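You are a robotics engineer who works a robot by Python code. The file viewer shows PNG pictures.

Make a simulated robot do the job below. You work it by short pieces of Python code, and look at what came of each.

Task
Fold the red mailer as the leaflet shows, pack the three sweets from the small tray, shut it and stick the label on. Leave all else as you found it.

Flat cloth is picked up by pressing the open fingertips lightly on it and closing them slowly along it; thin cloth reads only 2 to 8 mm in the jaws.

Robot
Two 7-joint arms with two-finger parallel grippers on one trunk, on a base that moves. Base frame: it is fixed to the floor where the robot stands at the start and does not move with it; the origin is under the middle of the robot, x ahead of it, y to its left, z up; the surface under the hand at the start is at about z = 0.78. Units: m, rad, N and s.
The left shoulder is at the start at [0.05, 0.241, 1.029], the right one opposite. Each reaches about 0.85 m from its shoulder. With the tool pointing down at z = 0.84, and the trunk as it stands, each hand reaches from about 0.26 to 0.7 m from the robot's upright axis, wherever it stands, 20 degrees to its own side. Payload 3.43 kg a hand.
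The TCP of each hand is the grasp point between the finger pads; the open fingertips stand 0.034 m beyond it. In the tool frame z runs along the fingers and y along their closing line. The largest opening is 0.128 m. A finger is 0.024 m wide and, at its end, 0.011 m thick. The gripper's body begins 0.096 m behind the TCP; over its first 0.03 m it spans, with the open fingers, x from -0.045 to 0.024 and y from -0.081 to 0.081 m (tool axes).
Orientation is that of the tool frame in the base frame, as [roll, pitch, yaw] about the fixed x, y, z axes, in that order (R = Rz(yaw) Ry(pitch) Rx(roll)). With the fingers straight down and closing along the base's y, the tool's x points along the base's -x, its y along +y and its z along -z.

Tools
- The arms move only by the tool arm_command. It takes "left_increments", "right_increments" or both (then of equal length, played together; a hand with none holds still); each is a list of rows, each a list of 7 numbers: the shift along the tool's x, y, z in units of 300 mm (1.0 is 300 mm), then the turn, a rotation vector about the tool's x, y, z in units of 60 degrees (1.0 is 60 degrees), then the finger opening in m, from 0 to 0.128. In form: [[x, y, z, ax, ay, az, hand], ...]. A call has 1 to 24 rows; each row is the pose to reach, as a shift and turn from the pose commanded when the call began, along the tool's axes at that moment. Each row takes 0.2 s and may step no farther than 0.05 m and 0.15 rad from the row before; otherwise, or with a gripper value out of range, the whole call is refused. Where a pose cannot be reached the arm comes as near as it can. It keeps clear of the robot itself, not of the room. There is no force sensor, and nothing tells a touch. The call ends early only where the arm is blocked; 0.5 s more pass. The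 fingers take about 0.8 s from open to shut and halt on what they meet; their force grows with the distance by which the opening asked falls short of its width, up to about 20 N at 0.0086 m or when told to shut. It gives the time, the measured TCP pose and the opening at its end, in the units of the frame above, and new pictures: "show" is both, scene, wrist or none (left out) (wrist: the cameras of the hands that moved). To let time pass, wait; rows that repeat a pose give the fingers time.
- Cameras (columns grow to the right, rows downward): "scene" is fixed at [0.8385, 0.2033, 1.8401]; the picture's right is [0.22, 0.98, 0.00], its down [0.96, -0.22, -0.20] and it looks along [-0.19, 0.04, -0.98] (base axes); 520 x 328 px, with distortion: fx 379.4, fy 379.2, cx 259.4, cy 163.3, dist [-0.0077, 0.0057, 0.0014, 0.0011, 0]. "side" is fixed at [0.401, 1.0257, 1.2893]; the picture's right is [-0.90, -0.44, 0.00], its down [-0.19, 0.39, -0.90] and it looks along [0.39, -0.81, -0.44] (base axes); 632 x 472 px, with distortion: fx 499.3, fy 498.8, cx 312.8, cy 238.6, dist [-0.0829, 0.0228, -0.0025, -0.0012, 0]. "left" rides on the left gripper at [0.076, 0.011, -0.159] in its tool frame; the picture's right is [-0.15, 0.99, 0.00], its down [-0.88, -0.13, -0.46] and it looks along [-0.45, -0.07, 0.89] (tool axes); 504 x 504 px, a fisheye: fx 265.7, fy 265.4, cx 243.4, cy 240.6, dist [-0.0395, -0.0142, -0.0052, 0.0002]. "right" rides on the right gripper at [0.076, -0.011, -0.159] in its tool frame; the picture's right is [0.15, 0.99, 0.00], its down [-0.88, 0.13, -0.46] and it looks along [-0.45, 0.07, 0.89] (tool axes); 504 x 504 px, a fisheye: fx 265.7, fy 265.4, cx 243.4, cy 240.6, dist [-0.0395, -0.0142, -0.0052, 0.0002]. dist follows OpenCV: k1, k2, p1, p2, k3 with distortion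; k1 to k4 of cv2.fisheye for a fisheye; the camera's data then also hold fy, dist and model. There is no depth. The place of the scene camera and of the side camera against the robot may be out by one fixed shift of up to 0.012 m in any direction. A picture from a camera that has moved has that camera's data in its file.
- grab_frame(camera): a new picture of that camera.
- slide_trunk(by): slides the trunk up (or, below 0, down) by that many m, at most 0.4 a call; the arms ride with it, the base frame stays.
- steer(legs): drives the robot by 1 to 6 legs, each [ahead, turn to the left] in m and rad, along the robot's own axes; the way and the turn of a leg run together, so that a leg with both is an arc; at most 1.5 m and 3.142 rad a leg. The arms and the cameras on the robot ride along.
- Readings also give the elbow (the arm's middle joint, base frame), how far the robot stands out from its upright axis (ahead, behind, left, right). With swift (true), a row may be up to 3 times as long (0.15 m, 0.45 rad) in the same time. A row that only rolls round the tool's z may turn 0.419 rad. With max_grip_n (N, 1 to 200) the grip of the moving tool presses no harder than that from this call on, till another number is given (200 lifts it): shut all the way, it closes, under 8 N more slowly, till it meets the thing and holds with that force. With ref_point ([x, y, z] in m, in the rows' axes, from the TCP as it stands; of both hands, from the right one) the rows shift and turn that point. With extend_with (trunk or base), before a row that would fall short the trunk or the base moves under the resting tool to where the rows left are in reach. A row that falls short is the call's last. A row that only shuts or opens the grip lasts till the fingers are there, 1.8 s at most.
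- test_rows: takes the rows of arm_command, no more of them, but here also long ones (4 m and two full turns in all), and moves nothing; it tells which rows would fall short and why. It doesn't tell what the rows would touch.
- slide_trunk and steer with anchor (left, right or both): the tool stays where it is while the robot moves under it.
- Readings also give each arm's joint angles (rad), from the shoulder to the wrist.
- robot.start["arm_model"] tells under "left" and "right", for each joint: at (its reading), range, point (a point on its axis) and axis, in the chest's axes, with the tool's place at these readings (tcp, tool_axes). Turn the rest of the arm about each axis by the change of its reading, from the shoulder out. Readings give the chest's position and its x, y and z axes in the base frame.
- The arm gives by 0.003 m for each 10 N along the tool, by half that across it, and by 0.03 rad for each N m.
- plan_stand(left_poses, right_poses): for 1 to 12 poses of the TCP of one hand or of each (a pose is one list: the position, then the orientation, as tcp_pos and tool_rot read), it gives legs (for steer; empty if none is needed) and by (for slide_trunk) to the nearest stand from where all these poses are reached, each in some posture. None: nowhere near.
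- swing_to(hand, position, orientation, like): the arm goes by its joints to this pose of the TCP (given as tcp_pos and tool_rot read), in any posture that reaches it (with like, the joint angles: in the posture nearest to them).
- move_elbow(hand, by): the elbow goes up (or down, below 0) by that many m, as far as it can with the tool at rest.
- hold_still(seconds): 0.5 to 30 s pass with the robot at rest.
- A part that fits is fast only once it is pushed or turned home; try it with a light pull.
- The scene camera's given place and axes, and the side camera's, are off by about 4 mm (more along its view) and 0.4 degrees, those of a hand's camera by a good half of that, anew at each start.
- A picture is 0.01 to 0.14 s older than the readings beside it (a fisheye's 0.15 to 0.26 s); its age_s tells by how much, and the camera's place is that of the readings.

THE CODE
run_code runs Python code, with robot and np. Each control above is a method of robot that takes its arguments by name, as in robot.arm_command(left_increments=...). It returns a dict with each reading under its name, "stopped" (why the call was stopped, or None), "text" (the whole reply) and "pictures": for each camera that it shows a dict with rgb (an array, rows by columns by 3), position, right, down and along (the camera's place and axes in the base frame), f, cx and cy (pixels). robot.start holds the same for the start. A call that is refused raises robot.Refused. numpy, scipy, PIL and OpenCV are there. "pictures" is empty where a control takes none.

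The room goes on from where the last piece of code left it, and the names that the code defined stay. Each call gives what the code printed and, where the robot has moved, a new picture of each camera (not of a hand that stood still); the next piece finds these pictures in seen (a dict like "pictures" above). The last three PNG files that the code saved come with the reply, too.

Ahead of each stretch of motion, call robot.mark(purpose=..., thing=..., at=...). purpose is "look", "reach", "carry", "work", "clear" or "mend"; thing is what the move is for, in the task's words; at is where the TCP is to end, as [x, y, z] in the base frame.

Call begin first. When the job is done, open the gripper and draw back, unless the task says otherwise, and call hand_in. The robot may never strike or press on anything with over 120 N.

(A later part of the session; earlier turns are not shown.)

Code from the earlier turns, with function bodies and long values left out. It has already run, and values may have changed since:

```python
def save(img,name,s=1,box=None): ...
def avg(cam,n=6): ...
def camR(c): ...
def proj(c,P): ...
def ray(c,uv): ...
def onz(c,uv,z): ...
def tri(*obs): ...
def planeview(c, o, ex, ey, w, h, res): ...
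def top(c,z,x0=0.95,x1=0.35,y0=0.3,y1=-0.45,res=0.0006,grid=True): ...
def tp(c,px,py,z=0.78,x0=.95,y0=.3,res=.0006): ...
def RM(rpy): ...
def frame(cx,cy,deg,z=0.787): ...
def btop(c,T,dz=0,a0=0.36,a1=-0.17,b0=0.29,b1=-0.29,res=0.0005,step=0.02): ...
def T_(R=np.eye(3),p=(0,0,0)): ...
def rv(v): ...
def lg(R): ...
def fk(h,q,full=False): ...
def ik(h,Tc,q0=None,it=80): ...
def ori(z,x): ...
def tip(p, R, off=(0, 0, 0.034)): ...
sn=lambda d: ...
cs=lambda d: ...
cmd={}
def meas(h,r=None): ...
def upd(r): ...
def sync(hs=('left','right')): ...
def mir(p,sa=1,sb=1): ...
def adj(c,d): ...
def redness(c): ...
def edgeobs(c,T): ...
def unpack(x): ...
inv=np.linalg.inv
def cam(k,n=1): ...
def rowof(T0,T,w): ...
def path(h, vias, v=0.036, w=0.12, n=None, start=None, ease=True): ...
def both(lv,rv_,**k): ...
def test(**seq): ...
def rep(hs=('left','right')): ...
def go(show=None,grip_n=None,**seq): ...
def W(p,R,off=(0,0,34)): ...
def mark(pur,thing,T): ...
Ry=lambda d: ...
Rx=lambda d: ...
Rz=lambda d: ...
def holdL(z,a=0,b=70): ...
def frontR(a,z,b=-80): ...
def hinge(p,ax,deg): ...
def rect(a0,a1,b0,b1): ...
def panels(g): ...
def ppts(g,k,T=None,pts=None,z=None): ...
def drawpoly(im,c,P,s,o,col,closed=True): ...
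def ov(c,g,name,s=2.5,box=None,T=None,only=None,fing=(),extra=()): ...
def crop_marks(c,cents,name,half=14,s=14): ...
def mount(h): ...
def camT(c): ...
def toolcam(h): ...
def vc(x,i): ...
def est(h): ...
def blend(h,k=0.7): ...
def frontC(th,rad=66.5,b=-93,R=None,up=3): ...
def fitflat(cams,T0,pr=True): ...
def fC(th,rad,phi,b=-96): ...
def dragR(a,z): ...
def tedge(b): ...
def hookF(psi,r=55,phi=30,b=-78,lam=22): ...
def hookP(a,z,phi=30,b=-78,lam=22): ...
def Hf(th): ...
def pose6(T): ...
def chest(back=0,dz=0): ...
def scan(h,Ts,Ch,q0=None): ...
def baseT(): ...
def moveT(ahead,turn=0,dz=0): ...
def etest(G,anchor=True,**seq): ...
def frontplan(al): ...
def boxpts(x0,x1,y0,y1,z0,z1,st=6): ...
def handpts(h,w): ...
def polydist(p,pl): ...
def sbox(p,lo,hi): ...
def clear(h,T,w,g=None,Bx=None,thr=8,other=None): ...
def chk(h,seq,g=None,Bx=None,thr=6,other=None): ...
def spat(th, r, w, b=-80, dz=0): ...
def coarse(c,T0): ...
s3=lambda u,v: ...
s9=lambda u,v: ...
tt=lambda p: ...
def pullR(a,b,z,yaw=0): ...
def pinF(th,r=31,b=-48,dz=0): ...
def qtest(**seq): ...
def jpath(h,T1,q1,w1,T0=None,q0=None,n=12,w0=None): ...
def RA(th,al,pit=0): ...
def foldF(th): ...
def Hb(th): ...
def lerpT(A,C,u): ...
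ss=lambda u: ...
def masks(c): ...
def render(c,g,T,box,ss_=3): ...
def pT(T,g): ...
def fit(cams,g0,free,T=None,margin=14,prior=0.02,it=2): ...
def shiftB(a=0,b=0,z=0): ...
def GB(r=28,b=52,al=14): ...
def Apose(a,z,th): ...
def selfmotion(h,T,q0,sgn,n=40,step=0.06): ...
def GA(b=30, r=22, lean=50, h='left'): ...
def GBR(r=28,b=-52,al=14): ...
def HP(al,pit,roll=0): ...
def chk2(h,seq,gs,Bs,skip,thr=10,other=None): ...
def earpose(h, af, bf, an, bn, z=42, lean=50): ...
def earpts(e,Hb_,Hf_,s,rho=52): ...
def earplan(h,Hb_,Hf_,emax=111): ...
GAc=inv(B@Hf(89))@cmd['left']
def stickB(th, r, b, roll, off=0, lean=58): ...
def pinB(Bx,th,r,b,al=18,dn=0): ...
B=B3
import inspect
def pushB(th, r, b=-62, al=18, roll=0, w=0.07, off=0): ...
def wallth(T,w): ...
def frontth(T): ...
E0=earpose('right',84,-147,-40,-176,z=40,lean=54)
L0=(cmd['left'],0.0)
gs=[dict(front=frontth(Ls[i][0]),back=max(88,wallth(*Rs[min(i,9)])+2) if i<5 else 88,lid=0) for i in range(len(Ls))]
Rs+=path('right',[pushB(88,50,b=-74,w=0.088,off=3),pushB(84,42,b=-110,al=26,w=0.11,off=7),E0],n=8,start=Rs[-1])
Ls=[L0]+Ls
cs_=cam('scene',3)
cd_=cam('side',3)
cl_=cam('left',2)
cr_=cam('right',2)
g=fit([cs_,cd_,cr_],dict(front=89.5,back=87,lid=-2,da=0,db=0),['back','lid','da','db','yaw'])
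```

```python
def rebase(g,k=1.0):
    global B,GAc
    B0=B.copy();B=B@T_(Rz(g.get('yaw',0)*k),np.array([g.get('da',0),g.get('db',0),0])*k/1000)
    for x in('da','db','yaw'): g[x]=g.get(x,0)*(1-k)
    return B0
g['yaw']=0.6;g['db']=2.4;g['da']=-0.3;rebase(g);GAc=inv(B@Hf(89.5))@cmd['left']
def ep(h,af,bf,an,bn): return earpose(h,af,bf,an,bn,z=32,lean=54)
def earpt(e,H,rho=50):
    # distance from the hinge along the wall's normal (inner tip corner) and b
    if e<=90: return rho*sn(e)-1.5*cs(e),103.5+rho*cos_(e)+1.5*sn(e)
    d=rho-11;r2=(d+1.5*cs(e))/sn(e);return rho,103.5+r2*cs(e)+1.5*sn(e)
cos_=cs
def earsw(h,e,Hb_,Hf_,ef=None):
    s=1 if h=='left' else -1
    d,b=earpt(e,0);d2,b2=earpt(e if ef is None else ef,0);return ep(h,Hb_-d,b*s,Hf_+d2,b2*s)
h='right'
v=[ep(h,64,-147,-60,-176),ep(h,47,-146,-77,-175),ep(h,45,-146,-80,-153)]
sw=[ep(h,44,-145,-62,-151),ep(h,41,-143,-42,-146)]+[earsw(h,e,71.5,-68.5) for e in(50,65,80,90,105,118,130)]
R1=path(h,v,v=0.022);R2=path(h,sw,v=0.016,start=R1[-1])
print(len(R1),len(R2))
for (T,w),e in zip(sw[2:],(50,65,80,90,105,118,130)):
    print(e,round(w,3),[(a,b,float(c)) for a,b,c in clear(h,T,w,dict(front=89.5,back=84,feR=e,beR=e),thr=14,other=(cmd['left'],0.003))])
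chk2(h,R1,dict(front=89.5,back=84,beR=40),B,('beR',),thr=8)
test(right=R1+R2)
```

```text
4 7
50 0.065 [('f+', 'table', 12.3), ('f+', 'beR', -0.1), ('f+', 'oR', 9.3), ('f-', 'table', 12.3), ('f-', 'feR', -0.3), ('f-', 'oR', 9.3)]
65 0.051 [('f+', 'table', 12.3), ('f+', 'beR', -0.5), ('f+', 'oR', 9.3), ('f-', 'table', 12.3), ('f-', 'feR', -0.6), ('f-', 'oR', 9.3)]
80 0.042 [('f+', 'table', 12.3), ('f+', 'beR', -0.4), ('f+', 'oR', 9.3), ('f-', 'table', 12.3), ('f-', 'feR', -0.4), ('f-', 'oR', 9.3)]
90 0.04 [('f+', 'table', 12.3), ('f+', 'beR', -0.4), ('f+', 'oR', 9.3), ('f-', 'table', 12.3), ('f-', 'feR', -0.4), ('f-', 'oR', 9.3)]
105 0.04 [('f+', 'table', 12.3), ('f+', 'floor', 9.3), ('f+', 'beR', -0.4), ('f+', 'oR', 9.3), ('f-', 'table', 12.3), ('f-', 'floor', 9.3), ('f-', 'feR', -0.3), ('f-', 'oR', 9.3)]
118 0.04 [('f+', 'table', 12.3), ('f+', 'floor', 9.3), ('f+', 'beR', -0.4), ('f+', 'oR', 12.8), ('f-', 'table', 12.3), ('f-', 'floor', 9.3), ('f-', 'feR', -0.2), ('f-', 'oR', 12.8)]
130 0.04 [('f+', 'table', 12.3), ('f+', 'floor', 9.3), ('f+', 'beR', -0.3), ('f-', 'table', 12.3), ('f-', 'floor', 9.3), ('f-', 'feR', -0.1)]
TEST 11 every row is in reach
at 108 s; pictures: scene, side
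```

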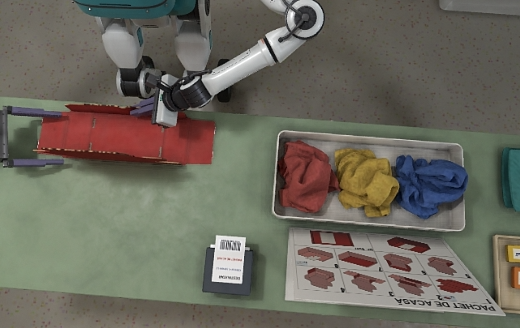

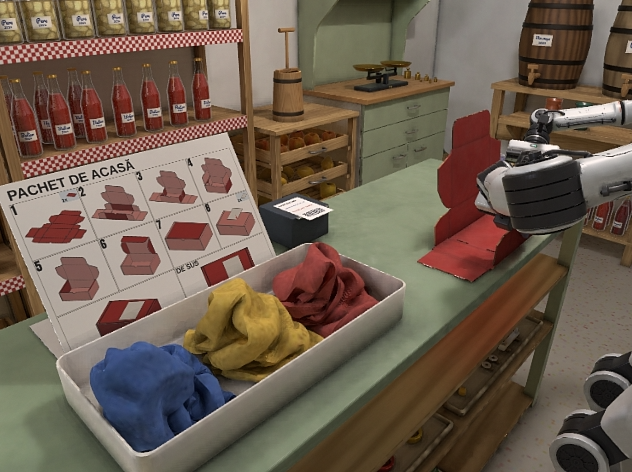

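```python
R1=path(h,v,n=7);R2=path(h,sw,n=14,start=R1[-1])
mark('work','red mailer: right ears',R2[-1][0])
go(right=R1+R2)
cs_=cam('scene',3);cd_=cam('side',3);cl_=cam('left',2);cr_=cam('right',2)
g=fit([cs_,cd_,cr_],dict(front=89.5,back=84,lid=-1,feR=130,beR=130),['back','da','db','yaw'])
ov(cs_,g,'a.png',5,(0,70,230,190),T=pT(B,g),only=['feR','beR']);ov(cl_,g,'b.png',4,(70,20,330,250),T=pT(B,g),only=['feR','beR']);ov(cr_,g,'c.png',3,(50,50,450,350),T=pT(B,g),fing=['right'],only=['feR','beR','back','front'])
```

```text
right tcp [   0.6 -107.    40.5] err [-0.9 -0.1 -1.5] rot [ 0.1 -0.1 -0.1] w 0.0401 q [ 1.02  0.95 -1.4   1.71 -1.01  0.8  -1.26] elb [-217. -493.  253.]
{'back': 86.5, 'da': 0.7, 'db': 2.2, 'yaw': 0.2}
at 112 s; pictures: scene, right, side, a.png, b.png, c.png
```

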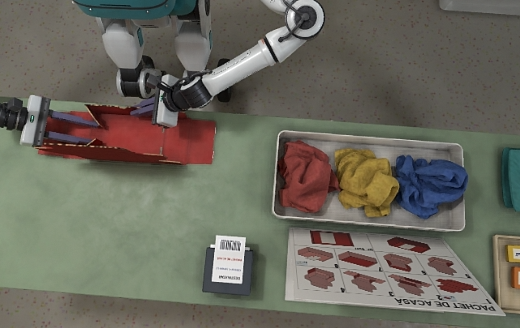

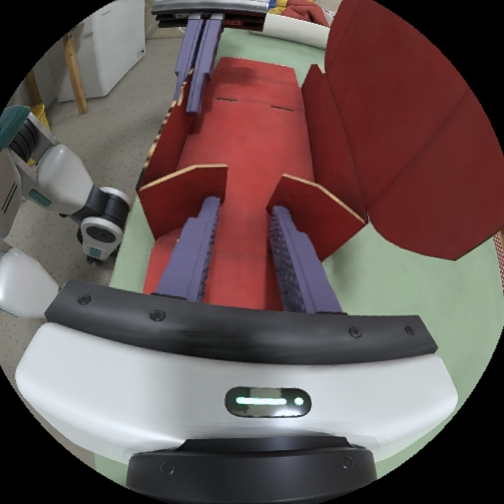

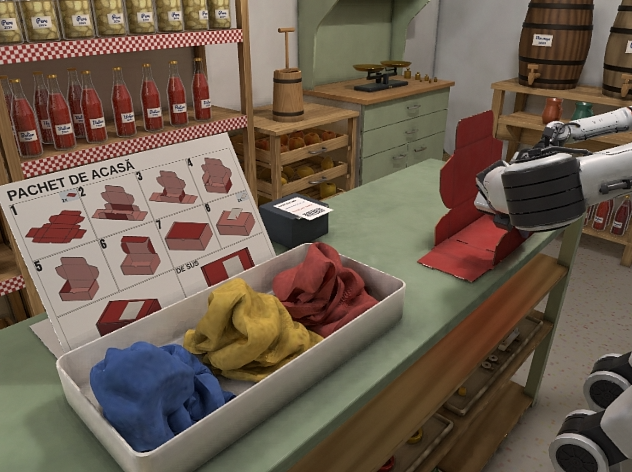

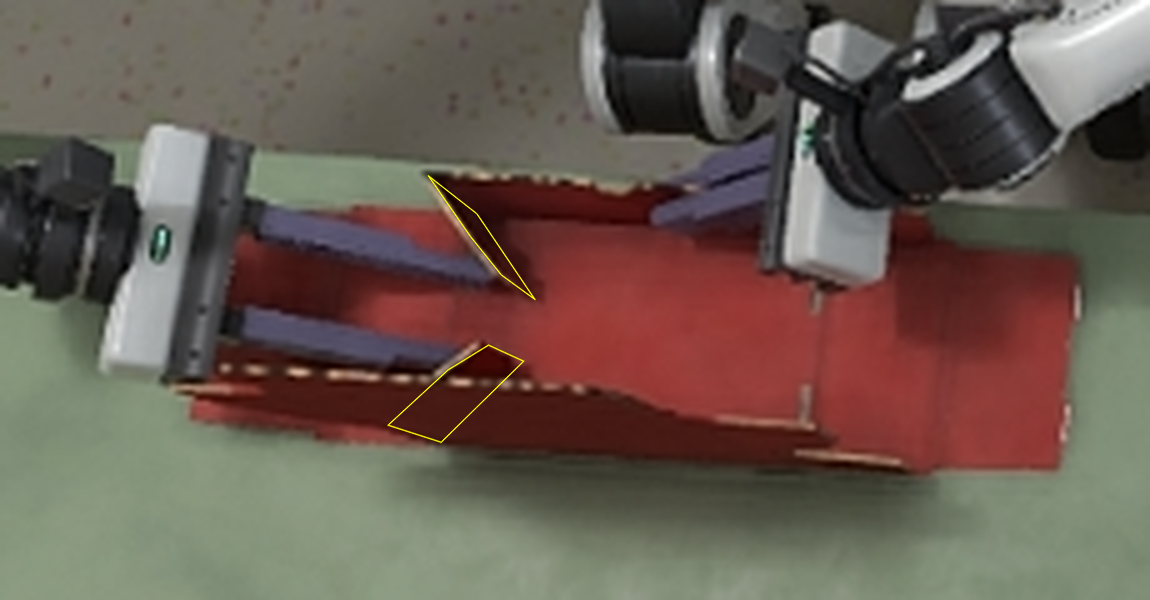

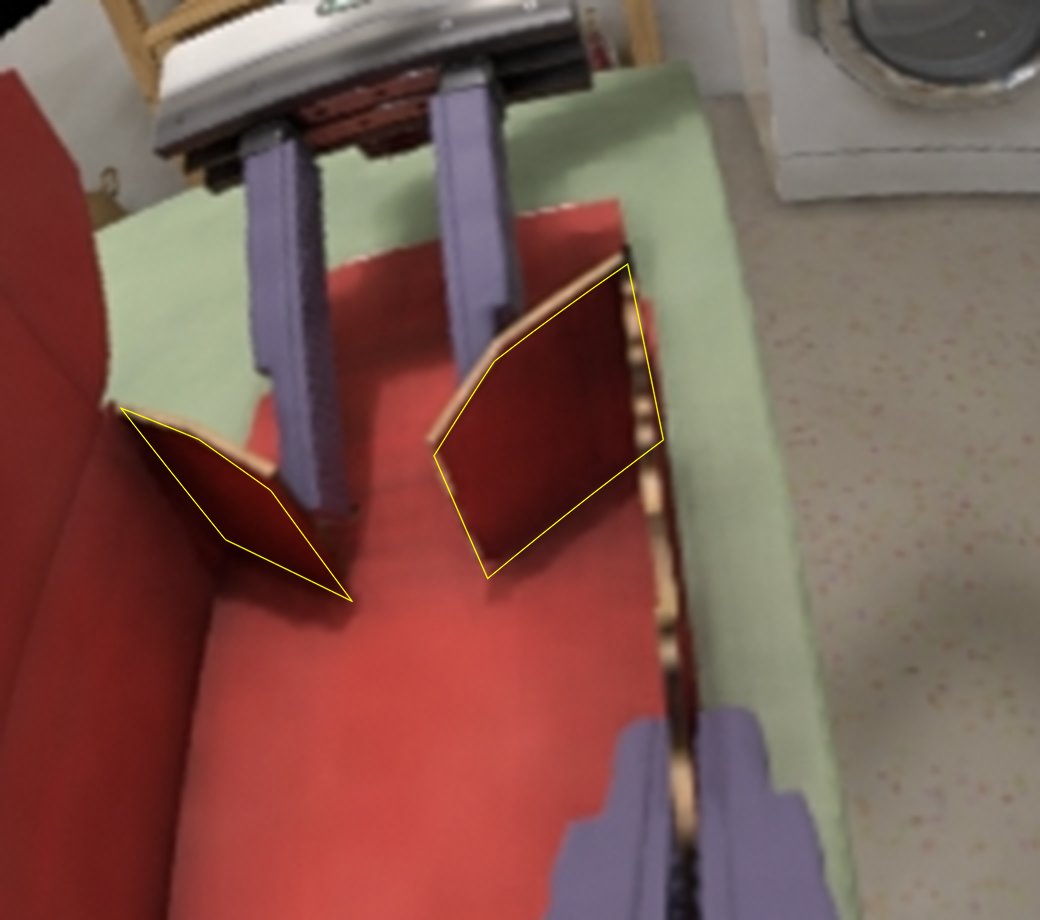

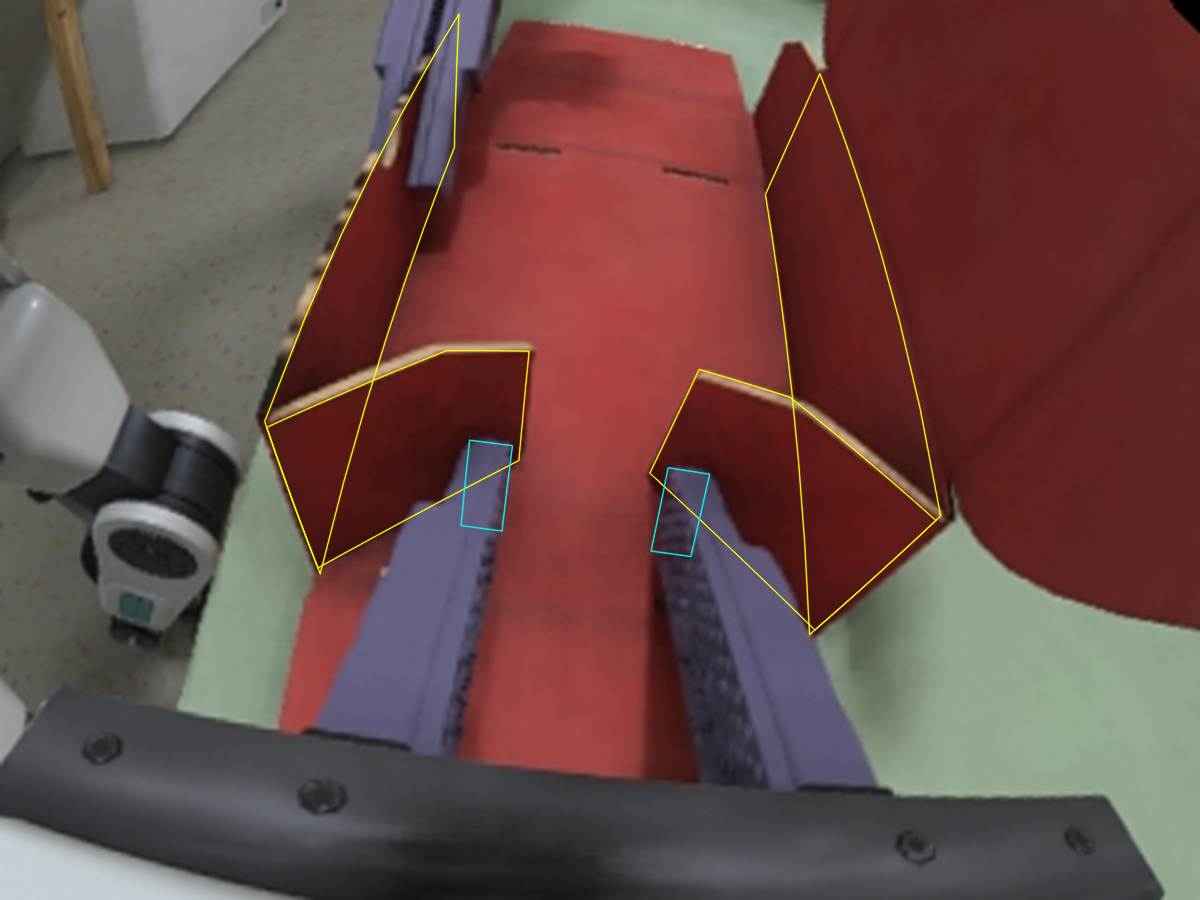

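```python
Rs=path(h,[ep(h,21.5,-90,-18.5,-90),ep(h,21.5,-124,-18.5,-124)],n=6)
mark('clear','red mailer: right ears',Rs[-1][0])
go(right=Rs)
cs_=cam('scene',3);cd_=cam('side',3);cl_=cam('left',2);cr_=cam('right',3)
g=fit([cs_,cd_,cr_],dict(g,feR=88,beR=88),['back','da','db','yaw'])
ov(cs_,g,'a.png',5,(0,70,230,190),T=pT(B,g),only=['feR','beR']);ov(cl_,g,'b.png',4,(70,20,330,250),T=pT(B,g),only=['feR','beR']);ov(cr_,g,'c.png',3,(50,50,450,350),T=pT(B,g),fing=['right'],only=['feR','beR','back','front'])
```

```text
right tcp [   2.  -158.1   40.5] err [ 0.5  0.  -1.5] rot [ 0.3 -0.2 -0.2] w 0.0399 q [ 0.98  1.04 -1.34  1.66 -0.92  0.9  -1.4 ] elb [-240. -509.  259.]
{'back': 82.6, 'da': 1.7, 'db': 0.5, 'yaw': -0.1}
at 114 s; pictures: scene, right, side, a.png, b.png, c.png
```

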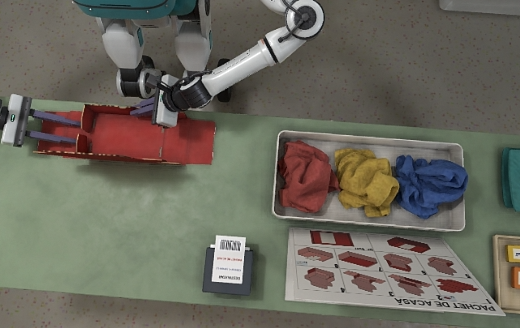

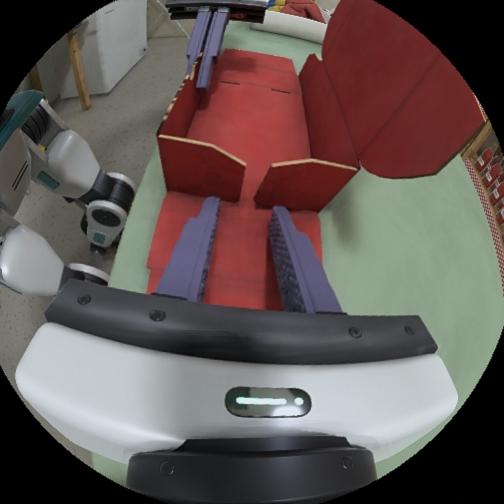

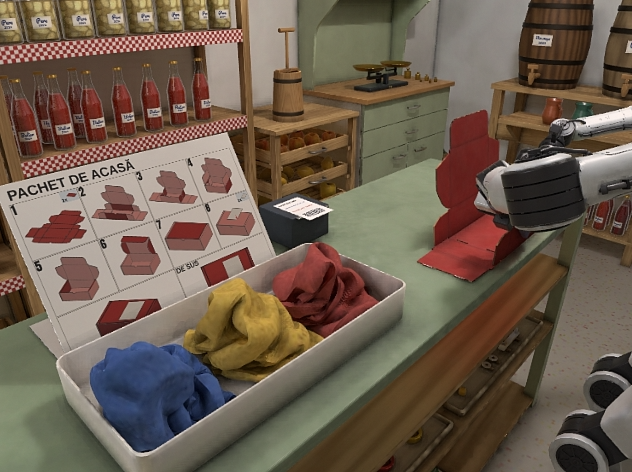

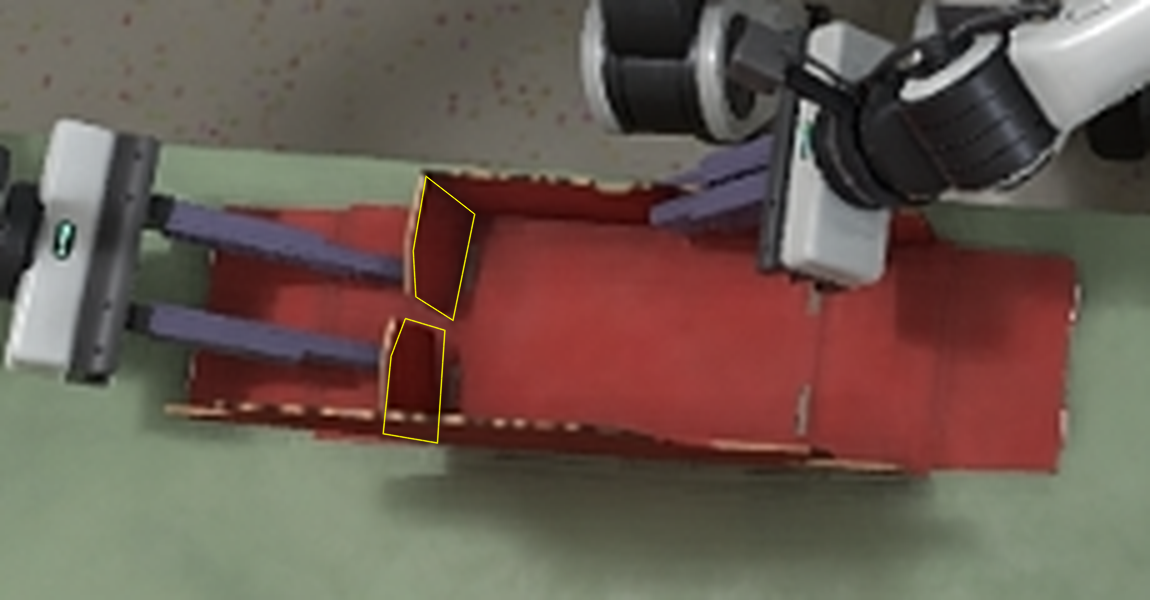

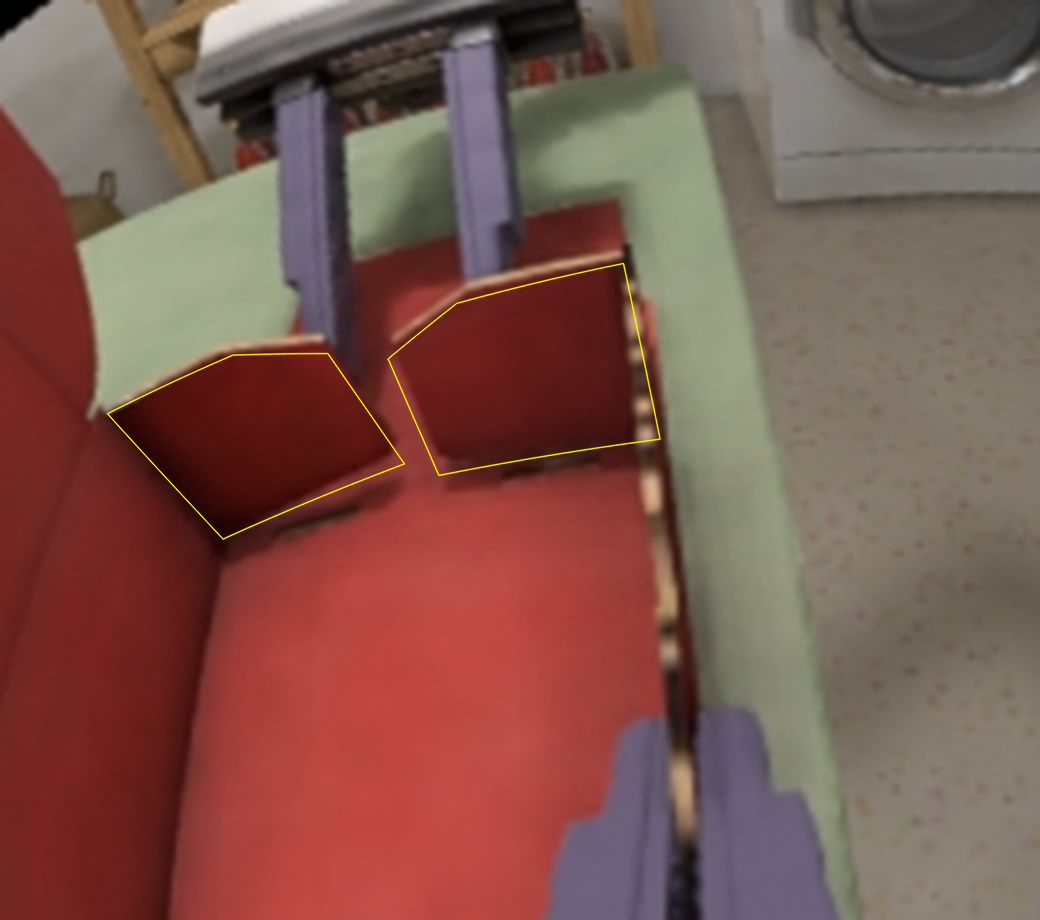

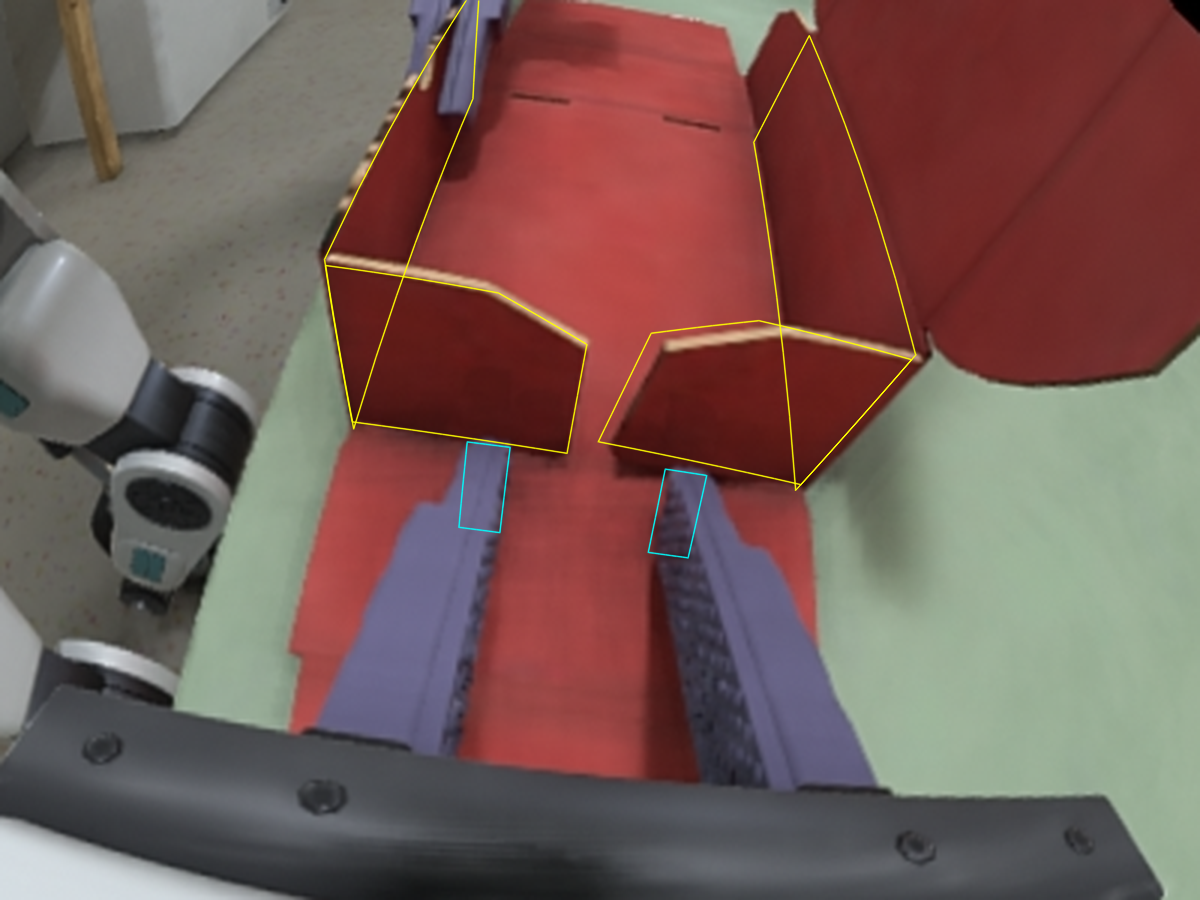

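```python
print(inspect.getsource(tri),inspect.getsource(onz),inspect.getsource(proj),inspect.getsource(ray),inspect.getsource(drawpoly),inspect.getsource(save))
def px(p,box,s): return ((p[0]+0.5)/s-0.5+box[0],(p[1]+0.5)/s-0.5+box[1])
def inB(p): return np.round((inv(B)@np.r_[p,1])[:3]*1000,1)
PR=[(327,257),(497,288),(587,343),(920,357),(778,328),(667,346)];PL=[(622,254),(463,289),(393,341),(105,408),(226,346),(323,339)]
def tri2(obs):
    A=np.zeros((3,3));b=np.zeros(3);L=[]
    for c,uv in obs:
        d=np.ravel(ray(c,uv));d=d/np.linalg.norm(d);M=np.eye(3)-np.outer(d,d);o=np.array(c['position']);A+=M;b+=M@o;L.append((M,o))
    p=np.linalg.solve(A,b);return p,max(np.linalg.norm(M@(p-o)) for M,o in L)*1000
for a,b in zip(PR,PL):
    p,e=tri2([(cr_,px(a,(50,50),3)),(cl_,px(b,(70,20),4))]);print(inB(p),round(e,1))
```

```text
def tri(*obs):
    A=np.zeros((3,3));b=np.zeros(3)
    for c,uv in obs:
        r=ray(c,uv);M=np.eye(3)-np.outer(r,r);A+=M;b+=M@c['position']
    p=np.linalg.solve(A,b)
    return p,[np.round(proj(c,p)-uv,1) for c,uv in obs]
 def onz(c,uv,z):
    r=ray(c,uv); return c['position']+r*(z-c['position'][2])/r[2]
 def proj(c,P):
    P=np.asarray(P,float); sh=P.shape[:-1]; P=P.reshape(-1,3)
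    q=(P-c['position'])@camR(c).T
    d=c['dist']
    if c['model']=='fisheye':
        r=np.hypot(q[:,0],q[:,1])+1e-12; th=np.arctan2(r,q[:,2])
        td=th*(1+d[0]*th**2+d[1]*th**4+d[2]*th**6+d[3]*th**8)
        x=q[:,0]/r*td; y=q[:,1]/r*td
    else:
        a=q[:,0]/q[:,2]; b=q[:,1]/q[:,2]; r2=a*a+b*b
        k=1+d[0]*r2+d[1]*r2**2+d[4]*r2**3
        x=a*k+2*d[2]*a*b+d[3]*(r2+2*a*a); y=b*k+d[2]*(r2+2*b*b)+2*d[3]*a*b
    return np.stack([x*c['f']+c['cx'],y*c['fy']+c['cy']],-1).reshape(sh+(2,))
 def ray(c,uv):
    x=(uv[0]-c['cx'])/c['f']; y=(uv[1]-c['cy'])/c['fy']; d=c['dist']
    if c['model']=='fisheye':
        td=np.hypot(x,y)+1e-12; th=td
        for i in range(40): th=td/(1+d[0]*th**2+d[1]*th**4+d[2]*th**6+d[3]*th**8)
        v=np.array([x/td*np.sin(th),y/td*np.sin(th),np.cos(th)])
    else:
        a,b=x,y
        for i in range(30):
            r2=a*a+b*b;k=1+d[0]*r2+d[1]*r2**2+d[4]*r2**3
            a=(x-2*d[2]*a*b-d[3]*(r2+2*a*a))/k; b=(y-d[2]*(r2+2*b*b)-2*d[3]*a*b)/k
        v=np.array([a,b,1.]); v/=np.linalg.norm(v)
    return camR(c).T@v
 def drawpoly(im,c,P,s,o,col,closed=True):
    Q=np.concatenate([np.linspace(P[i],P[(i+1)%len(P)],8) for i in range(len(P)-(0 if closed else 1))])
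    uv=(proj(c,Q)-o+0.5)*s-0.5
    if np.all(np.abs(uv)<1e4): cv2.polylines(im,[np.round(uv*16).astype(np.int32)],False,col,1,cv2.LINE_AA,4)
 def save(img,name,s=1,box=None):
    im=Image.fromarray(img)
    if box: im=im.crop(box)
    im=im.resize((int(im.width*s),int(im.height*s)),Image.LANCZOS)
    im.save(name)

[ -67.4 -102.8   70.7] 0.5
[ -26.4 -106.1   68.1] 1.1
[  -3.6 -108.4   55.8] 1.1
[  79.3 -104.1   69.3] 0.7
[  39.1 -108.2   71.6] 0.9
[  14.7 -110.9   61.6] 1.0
at 114 s; pictures: none, as the robot has not moved
```

```python
g.update(feR=85,beR=84,back=82.5,da=0.8,db=0.3,yaw=0);rebase(g);GAc=inv(B@Hf(89.5))@cmd['left']
R0=np.array([[-1,0,0],[0,1,0],[0,0,-1.]])
SG={'left':1,'right':-1}
def sp(h,u,z,lean,w=0.0,a=-12,lead=0,Bx=None):
    # tip edge of the inner finger (pad side + lead mm) at u mm inside the side crease
    s=SG[h];return ((B if Bx is None else Bx)@tip((a,s*(107.5-u),z),Rx(-s*lean)@R0,(0,-s*(w/2+lead/1000),0.0335)),w)
def flappt(ph,ps,rho,off=1.5):
    d=lambda t:np.array([-cs(t),sn(t)]);p=np.array([0,1.5])+68.5*d(ph)+7*d(ph+ps/2)+rho*d(ph+ps)
    return p+off*d(ph+ps-90)
def fl(h,ph,ps,rho,lean,w,**k):
    u,z=flappt(ph,ps,rho);return sp(h,u,z,lean,w,lead=11 if lean+ph+ps-90<90 else 0,**k)
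def flw(h,ps,rho,lean,gap=0,**k):
    u,z=flappt(90,ps,rho);return sp(h,u,z,lean,(u+1.5+gap)/cs(lean)/1000,**k)
def rollB(s,ang): 
    P=T_(p=(0,s*0.1075,0));return B@P@T_(Rx(-s*ang))@inv(P)
h='right'
Tm=W((-8,-195,70),Rx(52)@Rz(-48)@R0,(0,0,33.5))
A1=path(h,[(Tm,0.015),sp(h,-165,56,50,lead=11),sp(h,-163,22,50,lead=11)],n=16)
LA=[(cmd['left'],0.0)]*8+[(rollB(1,6.5*ss((i+1)/6))@Hf(89.5)@GAc,0.0) for i in range(6)]
st=[(22,18,45,50,0.0),(45,22,45,47,0.025),(70,26,45,40,0.06),(90,30,45,34,0.07),(90,50,45,32,0.07)]
V2=[sp(h,-135,22,50,lead=11),sp(h,-118,27,50,lead=11)]+[fl(h,*x) for x in st]+[flw(h,72,45,32,gap=3)]
st3=[(90,45,30),(105,45,25),(120,45,19),(135,44,13),(150,43,7),(165,42,2),(180,42,0)]
V3=[flw(h,*x,gap=0.5) for x in st3]
gb=dict(g,feR=90,beR=90)
for (T,w),x in zip(V2[2:]+V3,[x[:2] for x in st]+[(90,72)]+[(90,x[0]) for x in st3]):
    print(x,round(w,3),np.round((inv(B)@T)[:3,3]*1000),[(a,b,float(c)) for a,b,c in clear(h,T,max(w,.003),dict(gb,oR=x[0],iR=x[1]),thr=10,other=(cmd['left'],0.003)) if b not in('feR','beR')])
Bs=[B]*8+[rollB(1,6.5*ss((i+1)/6)) for i in range(6)]
chk2(h,A1,g,Bs,(),thr=10)
test(right=A1,left=LA)
A2=path(h,V2,start=A1[-1],v=0.02);A3=path(h,V3,start=A2[-1],v=0.01);print(len(A2),len(A3))
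test(right=A1[::3]+A2[::2]+A3[::2]+A3[-1:])
```

```text
(22, 18) 0.0 [ -12. -245.   72.] [('f+', 'iR', -1.0)]
(45, 22) 0.025 [ -12. -219.  102.] [('f+', 'iR', 0.3)]
(70, 26) 0.06 [ -12. -182.  117.] [('f+', 'iR', -0.4)]
(90, 30) 0.07 [ -12. -141.  119.] [('f+', 'iR', -0.4)]
(90, 50) 0.07 [ -12. -128.  110.] [('f+', 'iR', -0.5)]
(90, 72) 0.06 [ -12. -104.  103.] [('f+', 'iR', -0.5), ('f-', 'oR', 2.7)]
(90, 90) 0.06 [ -12. -100.   90.] [('f+', 'iR', -0.4), ('f-', 'oR', 0.3)]
(90, 105) 0.057 [-12. -98.  82.] [('f+', 'iR', -0.6), ('f-', 'oR', -0.0)]
(90, 120) 0.051 [-12. -97.  76.] [('f+', 'iR', -0.5), ('f-', 'oR', 0.1)]
(90, 135) 0.042 [-12. -97.  71.] [('f+', 'iR', -0.1), ('f-', 'oR', 0.5)]
(90, 150) 0.032 [-12. -98.  67.] [('f+', 'iR', -0.1), ('f-', 'oR', 0.5)]
(90, 165) 0.021 [ -12. -100.   64.] [('f+', 'iR', 0.2), ('f-', 'oR', 0.8), ('f-', 'iR', 9.2)]
(90, 180) 0.011 [ -12. -104.   62.] [('f+', 'oR', 6.7), ('f+', 'iR', -0.3), ('f-', 'oR', 0.2), ('f-', 'iR', 7.2)]
right 15 f-/table:3.3
TEST 16 every row is in reach
14 7
TEST 18 every row is in reach
at 114 s; pictures: scene, side
```

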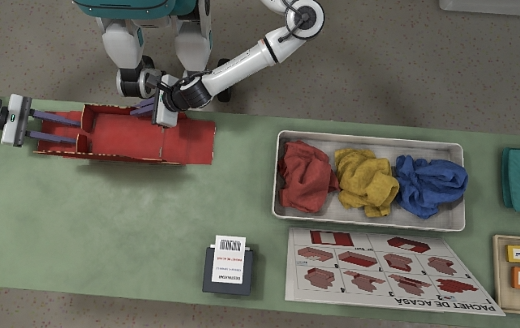

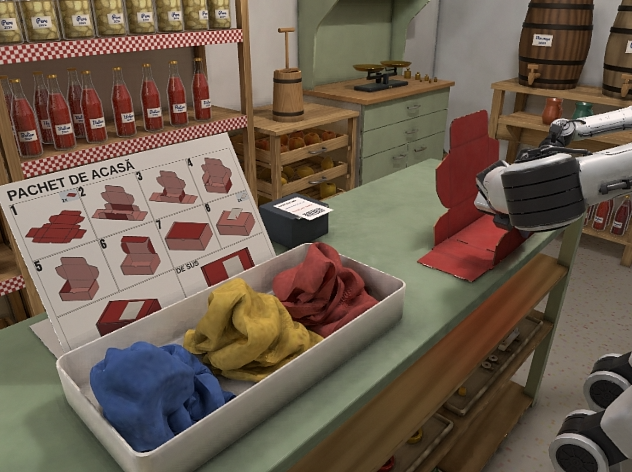

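```python
A1=path(h,[(Tm,0.015),sp(h,-165,56,50,lead=11),sp(h,-161,23,50,lead=11)],n=16)
mark('reach','red mailer: right side flap',A1[-1][0])
go(right=A1,left=LA)
cs_=cam('scene',3);cd_=cam('side',3);cl_=cam('left',2);cr_=cam('right',3)
Br=rollB(1,6.5)
g1=fit([cs_,cd_,cr_],dict(g,oL=6.5,oR=-3),['back','da','db','yaw','roll','oR','tilt'],T=Br)
ov(cs_,g1,'a.png',5,(0,70,230,190),T=pT(Br,g1));ov(cd_,g1,'b.png',4,(400,100,632,320),T=pT(Br,g1));ov(cr_,g1,'c.png',2,T=pT(Br,g1),fing=['right'])
print([inB(p) for p in ppts(g1,'iR',pT(Br,g1),z=0)])
```

```text
right tcp [ -10.1 -301.    36.3] err [1.9 0.3 0.2] rot [-0.  -0.1  0.1] w 0.0001 q [ 0.29  0.88 -0.18  1.5  -1.37  1.58 -3.01] elb [-310. -488.  170.]
left tcp [-69.7  54.8  60.8] err [-0.2  1.5  0.5] rot [ 0.5 -0.1  0.3] w 0.0027 q [ 1.16  1.   -1.62  1.97 -1.04  0.6  -1.16] elb [-243.  483.  278.]
{'back': 83.6, 'da': -0.2, 'db': -0.8, 'yaw': -0.3, 'roll': 1.3, 'oR': 0.4, 'tilt': -0.4}
[array([ -66.1, -182. ,   29.4]), array([  63.9, -182.7,   28.7]), array([  61.5, -248.9,   35.2]), array([ -64.5, -248.2,   36. ])]
at 118 s; pictures: scene, right, left, side, a.png, b.png, c.png
```

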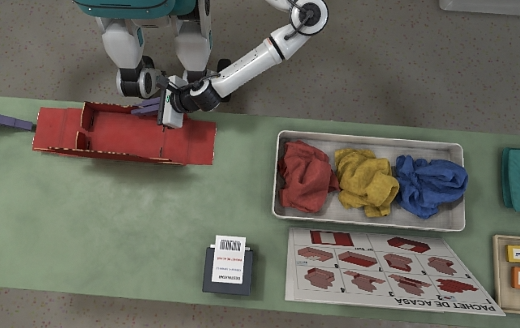

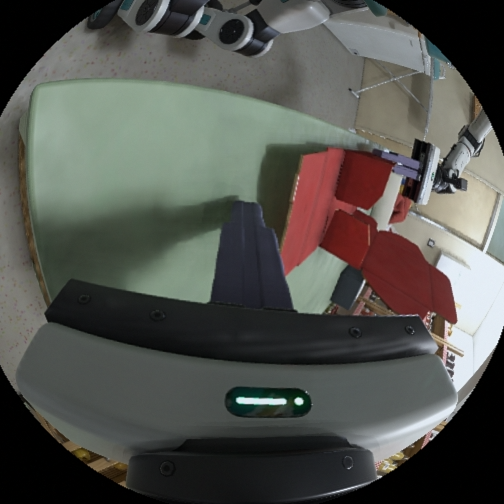

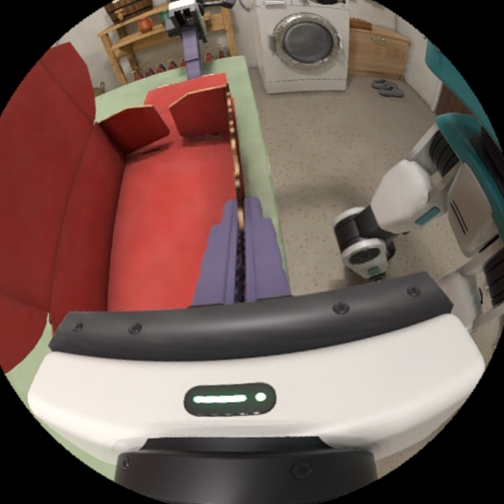

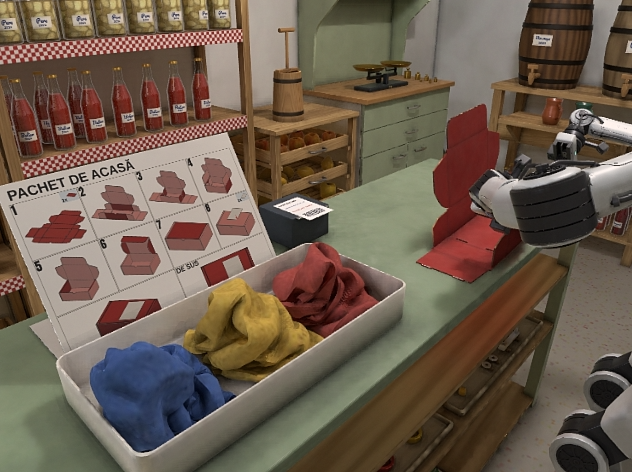

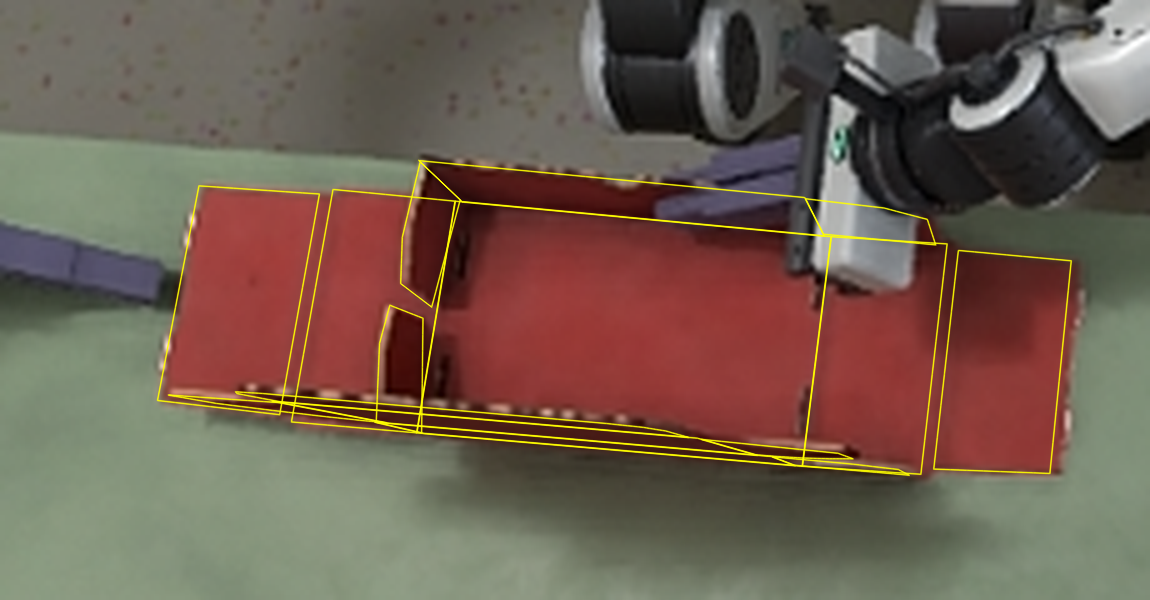

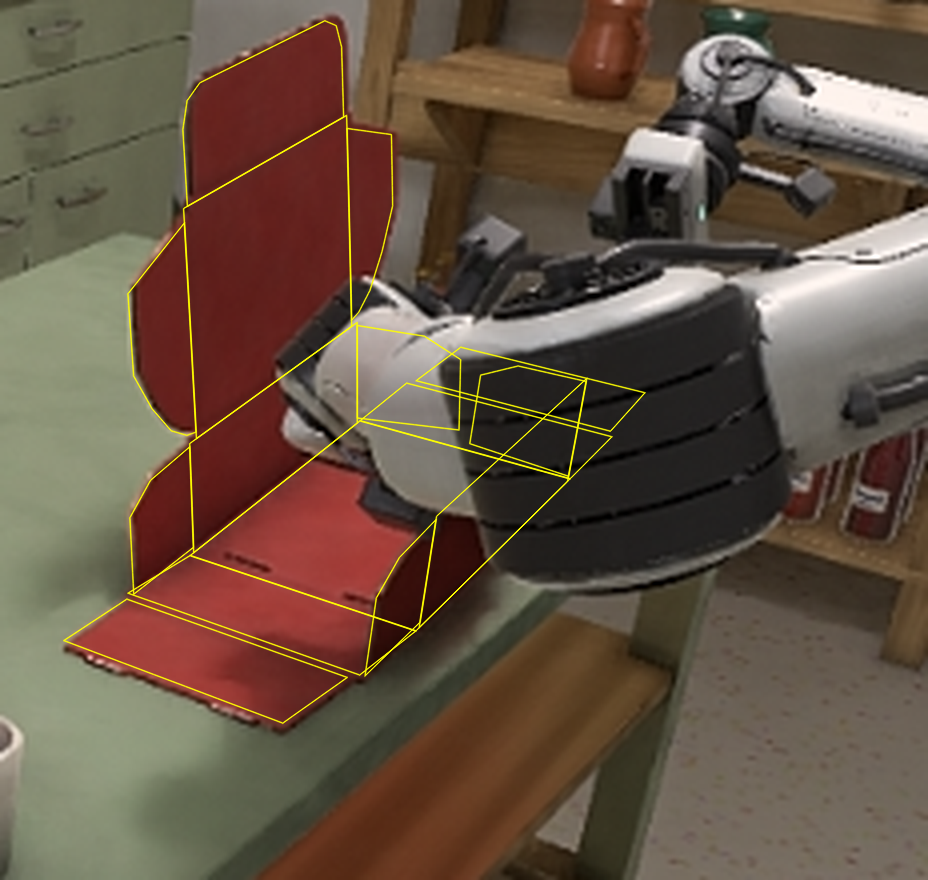

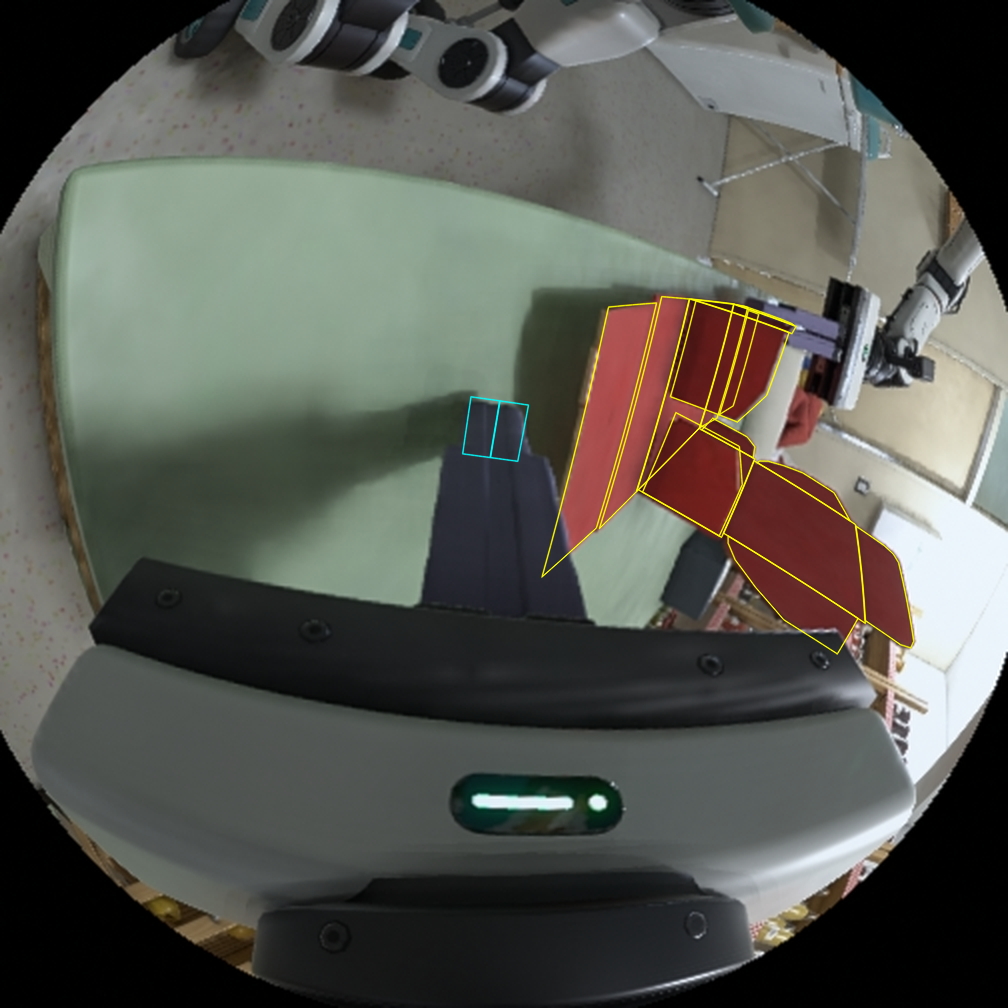

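```python
print([j['range'] for j in robot.start['arm_model']['right']['joints']] if 'joints' in robot.start['arm_model']['right'] else robot.start['arm_model']['right'].keys())
V2=[sp(h,-136,23,50,lead=11),sp(h,-118,28,50,lead=11)]+[fl(h,*x) for x in st[:4]]
A2=path(h,V2,n=18)
L2=[(cmd['left'],0.0)]*5+[(rollB(1,6.5*(1-ss((i+1)/6)))@Hf(89.5)@GAc,0.0) for i in range(6)]
print([np.round((inv(B)@T)[1:3,3]*1000).tolist() for T,w in A2])
r=test(right=A2,left=L2);assert 'every' in r['text']
mark('work','red mailer: right side wall',A2[-1][0])
go(right=A2,left=L2)
cs_=cam('scene',3);cd_=cam('side',3);cl_=cam('left',2);cr_=cam('right',3)
g=fit([cs_,cd_,cr_],dict(g,oR=90,iR=30,feR=90,beR=90),['back','da','db','yaw','iR','tilt'])
ov(cs_,g,'a.png',5,(0,70,230,190),T=pT(B,g));ov(cl_,g,'b.png',4,(70,0,330,250),T=pT(B,g),only=['feR','beR','oR','iR']);ov(cr_,g,'c.png',2,T=pT(B,g),fing=['right'])
```

```text
dict_keys(['at', 'range', 'point', 'axis', 'slides', 'tcp', 'tool_axes'])
[[-293.0, 36.0], [-284.0, 36.0], [-275.0, 36.0], [-264.0, 38.0], [-256.0, 43.0], [-252.0, 53.0], [-247.0, 67.0], [-241.0, 79.0], [-232.0, 90.0], [-223.0, 100.0], [-212.0, 107.0], [-200.0, 112.0], [-188.0, 116.0], [-178.0, 117.0], [-168.0, 118.0], [-159.0, 118.0], [-150.0, 118.0], [-141.0, 119.0]]
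TEST 18 every row is in reach
right tcp [ -12.1 -141.8  117.7] err [-0.1 -0.4 -0.9] rot [-0.  -0.1  0.1] w 0.0701 q [ 0.69  0.69 -0.52  1.92 -1.7   1.65 -2.27] elb [-219. -441.  174.]
left tcp [-69.3  49.   53.2] err [ 0.2  2.2 -0.5] rot [-0.4 -0.2  0.4] w 0.0027 q [ 1.26  0.96 -1.71  2.   -1.22  0.59 -0.94] elb [-226.  475.  289.]
{'back': 83.9, 'da': 0.3, 'db': 1.0, 'yaw': 0.1, 'iR': 69.6, 'tilt': 0.1}
at 123 s; pictures: scene, right, left, side, a.png, b.png, c.png
```

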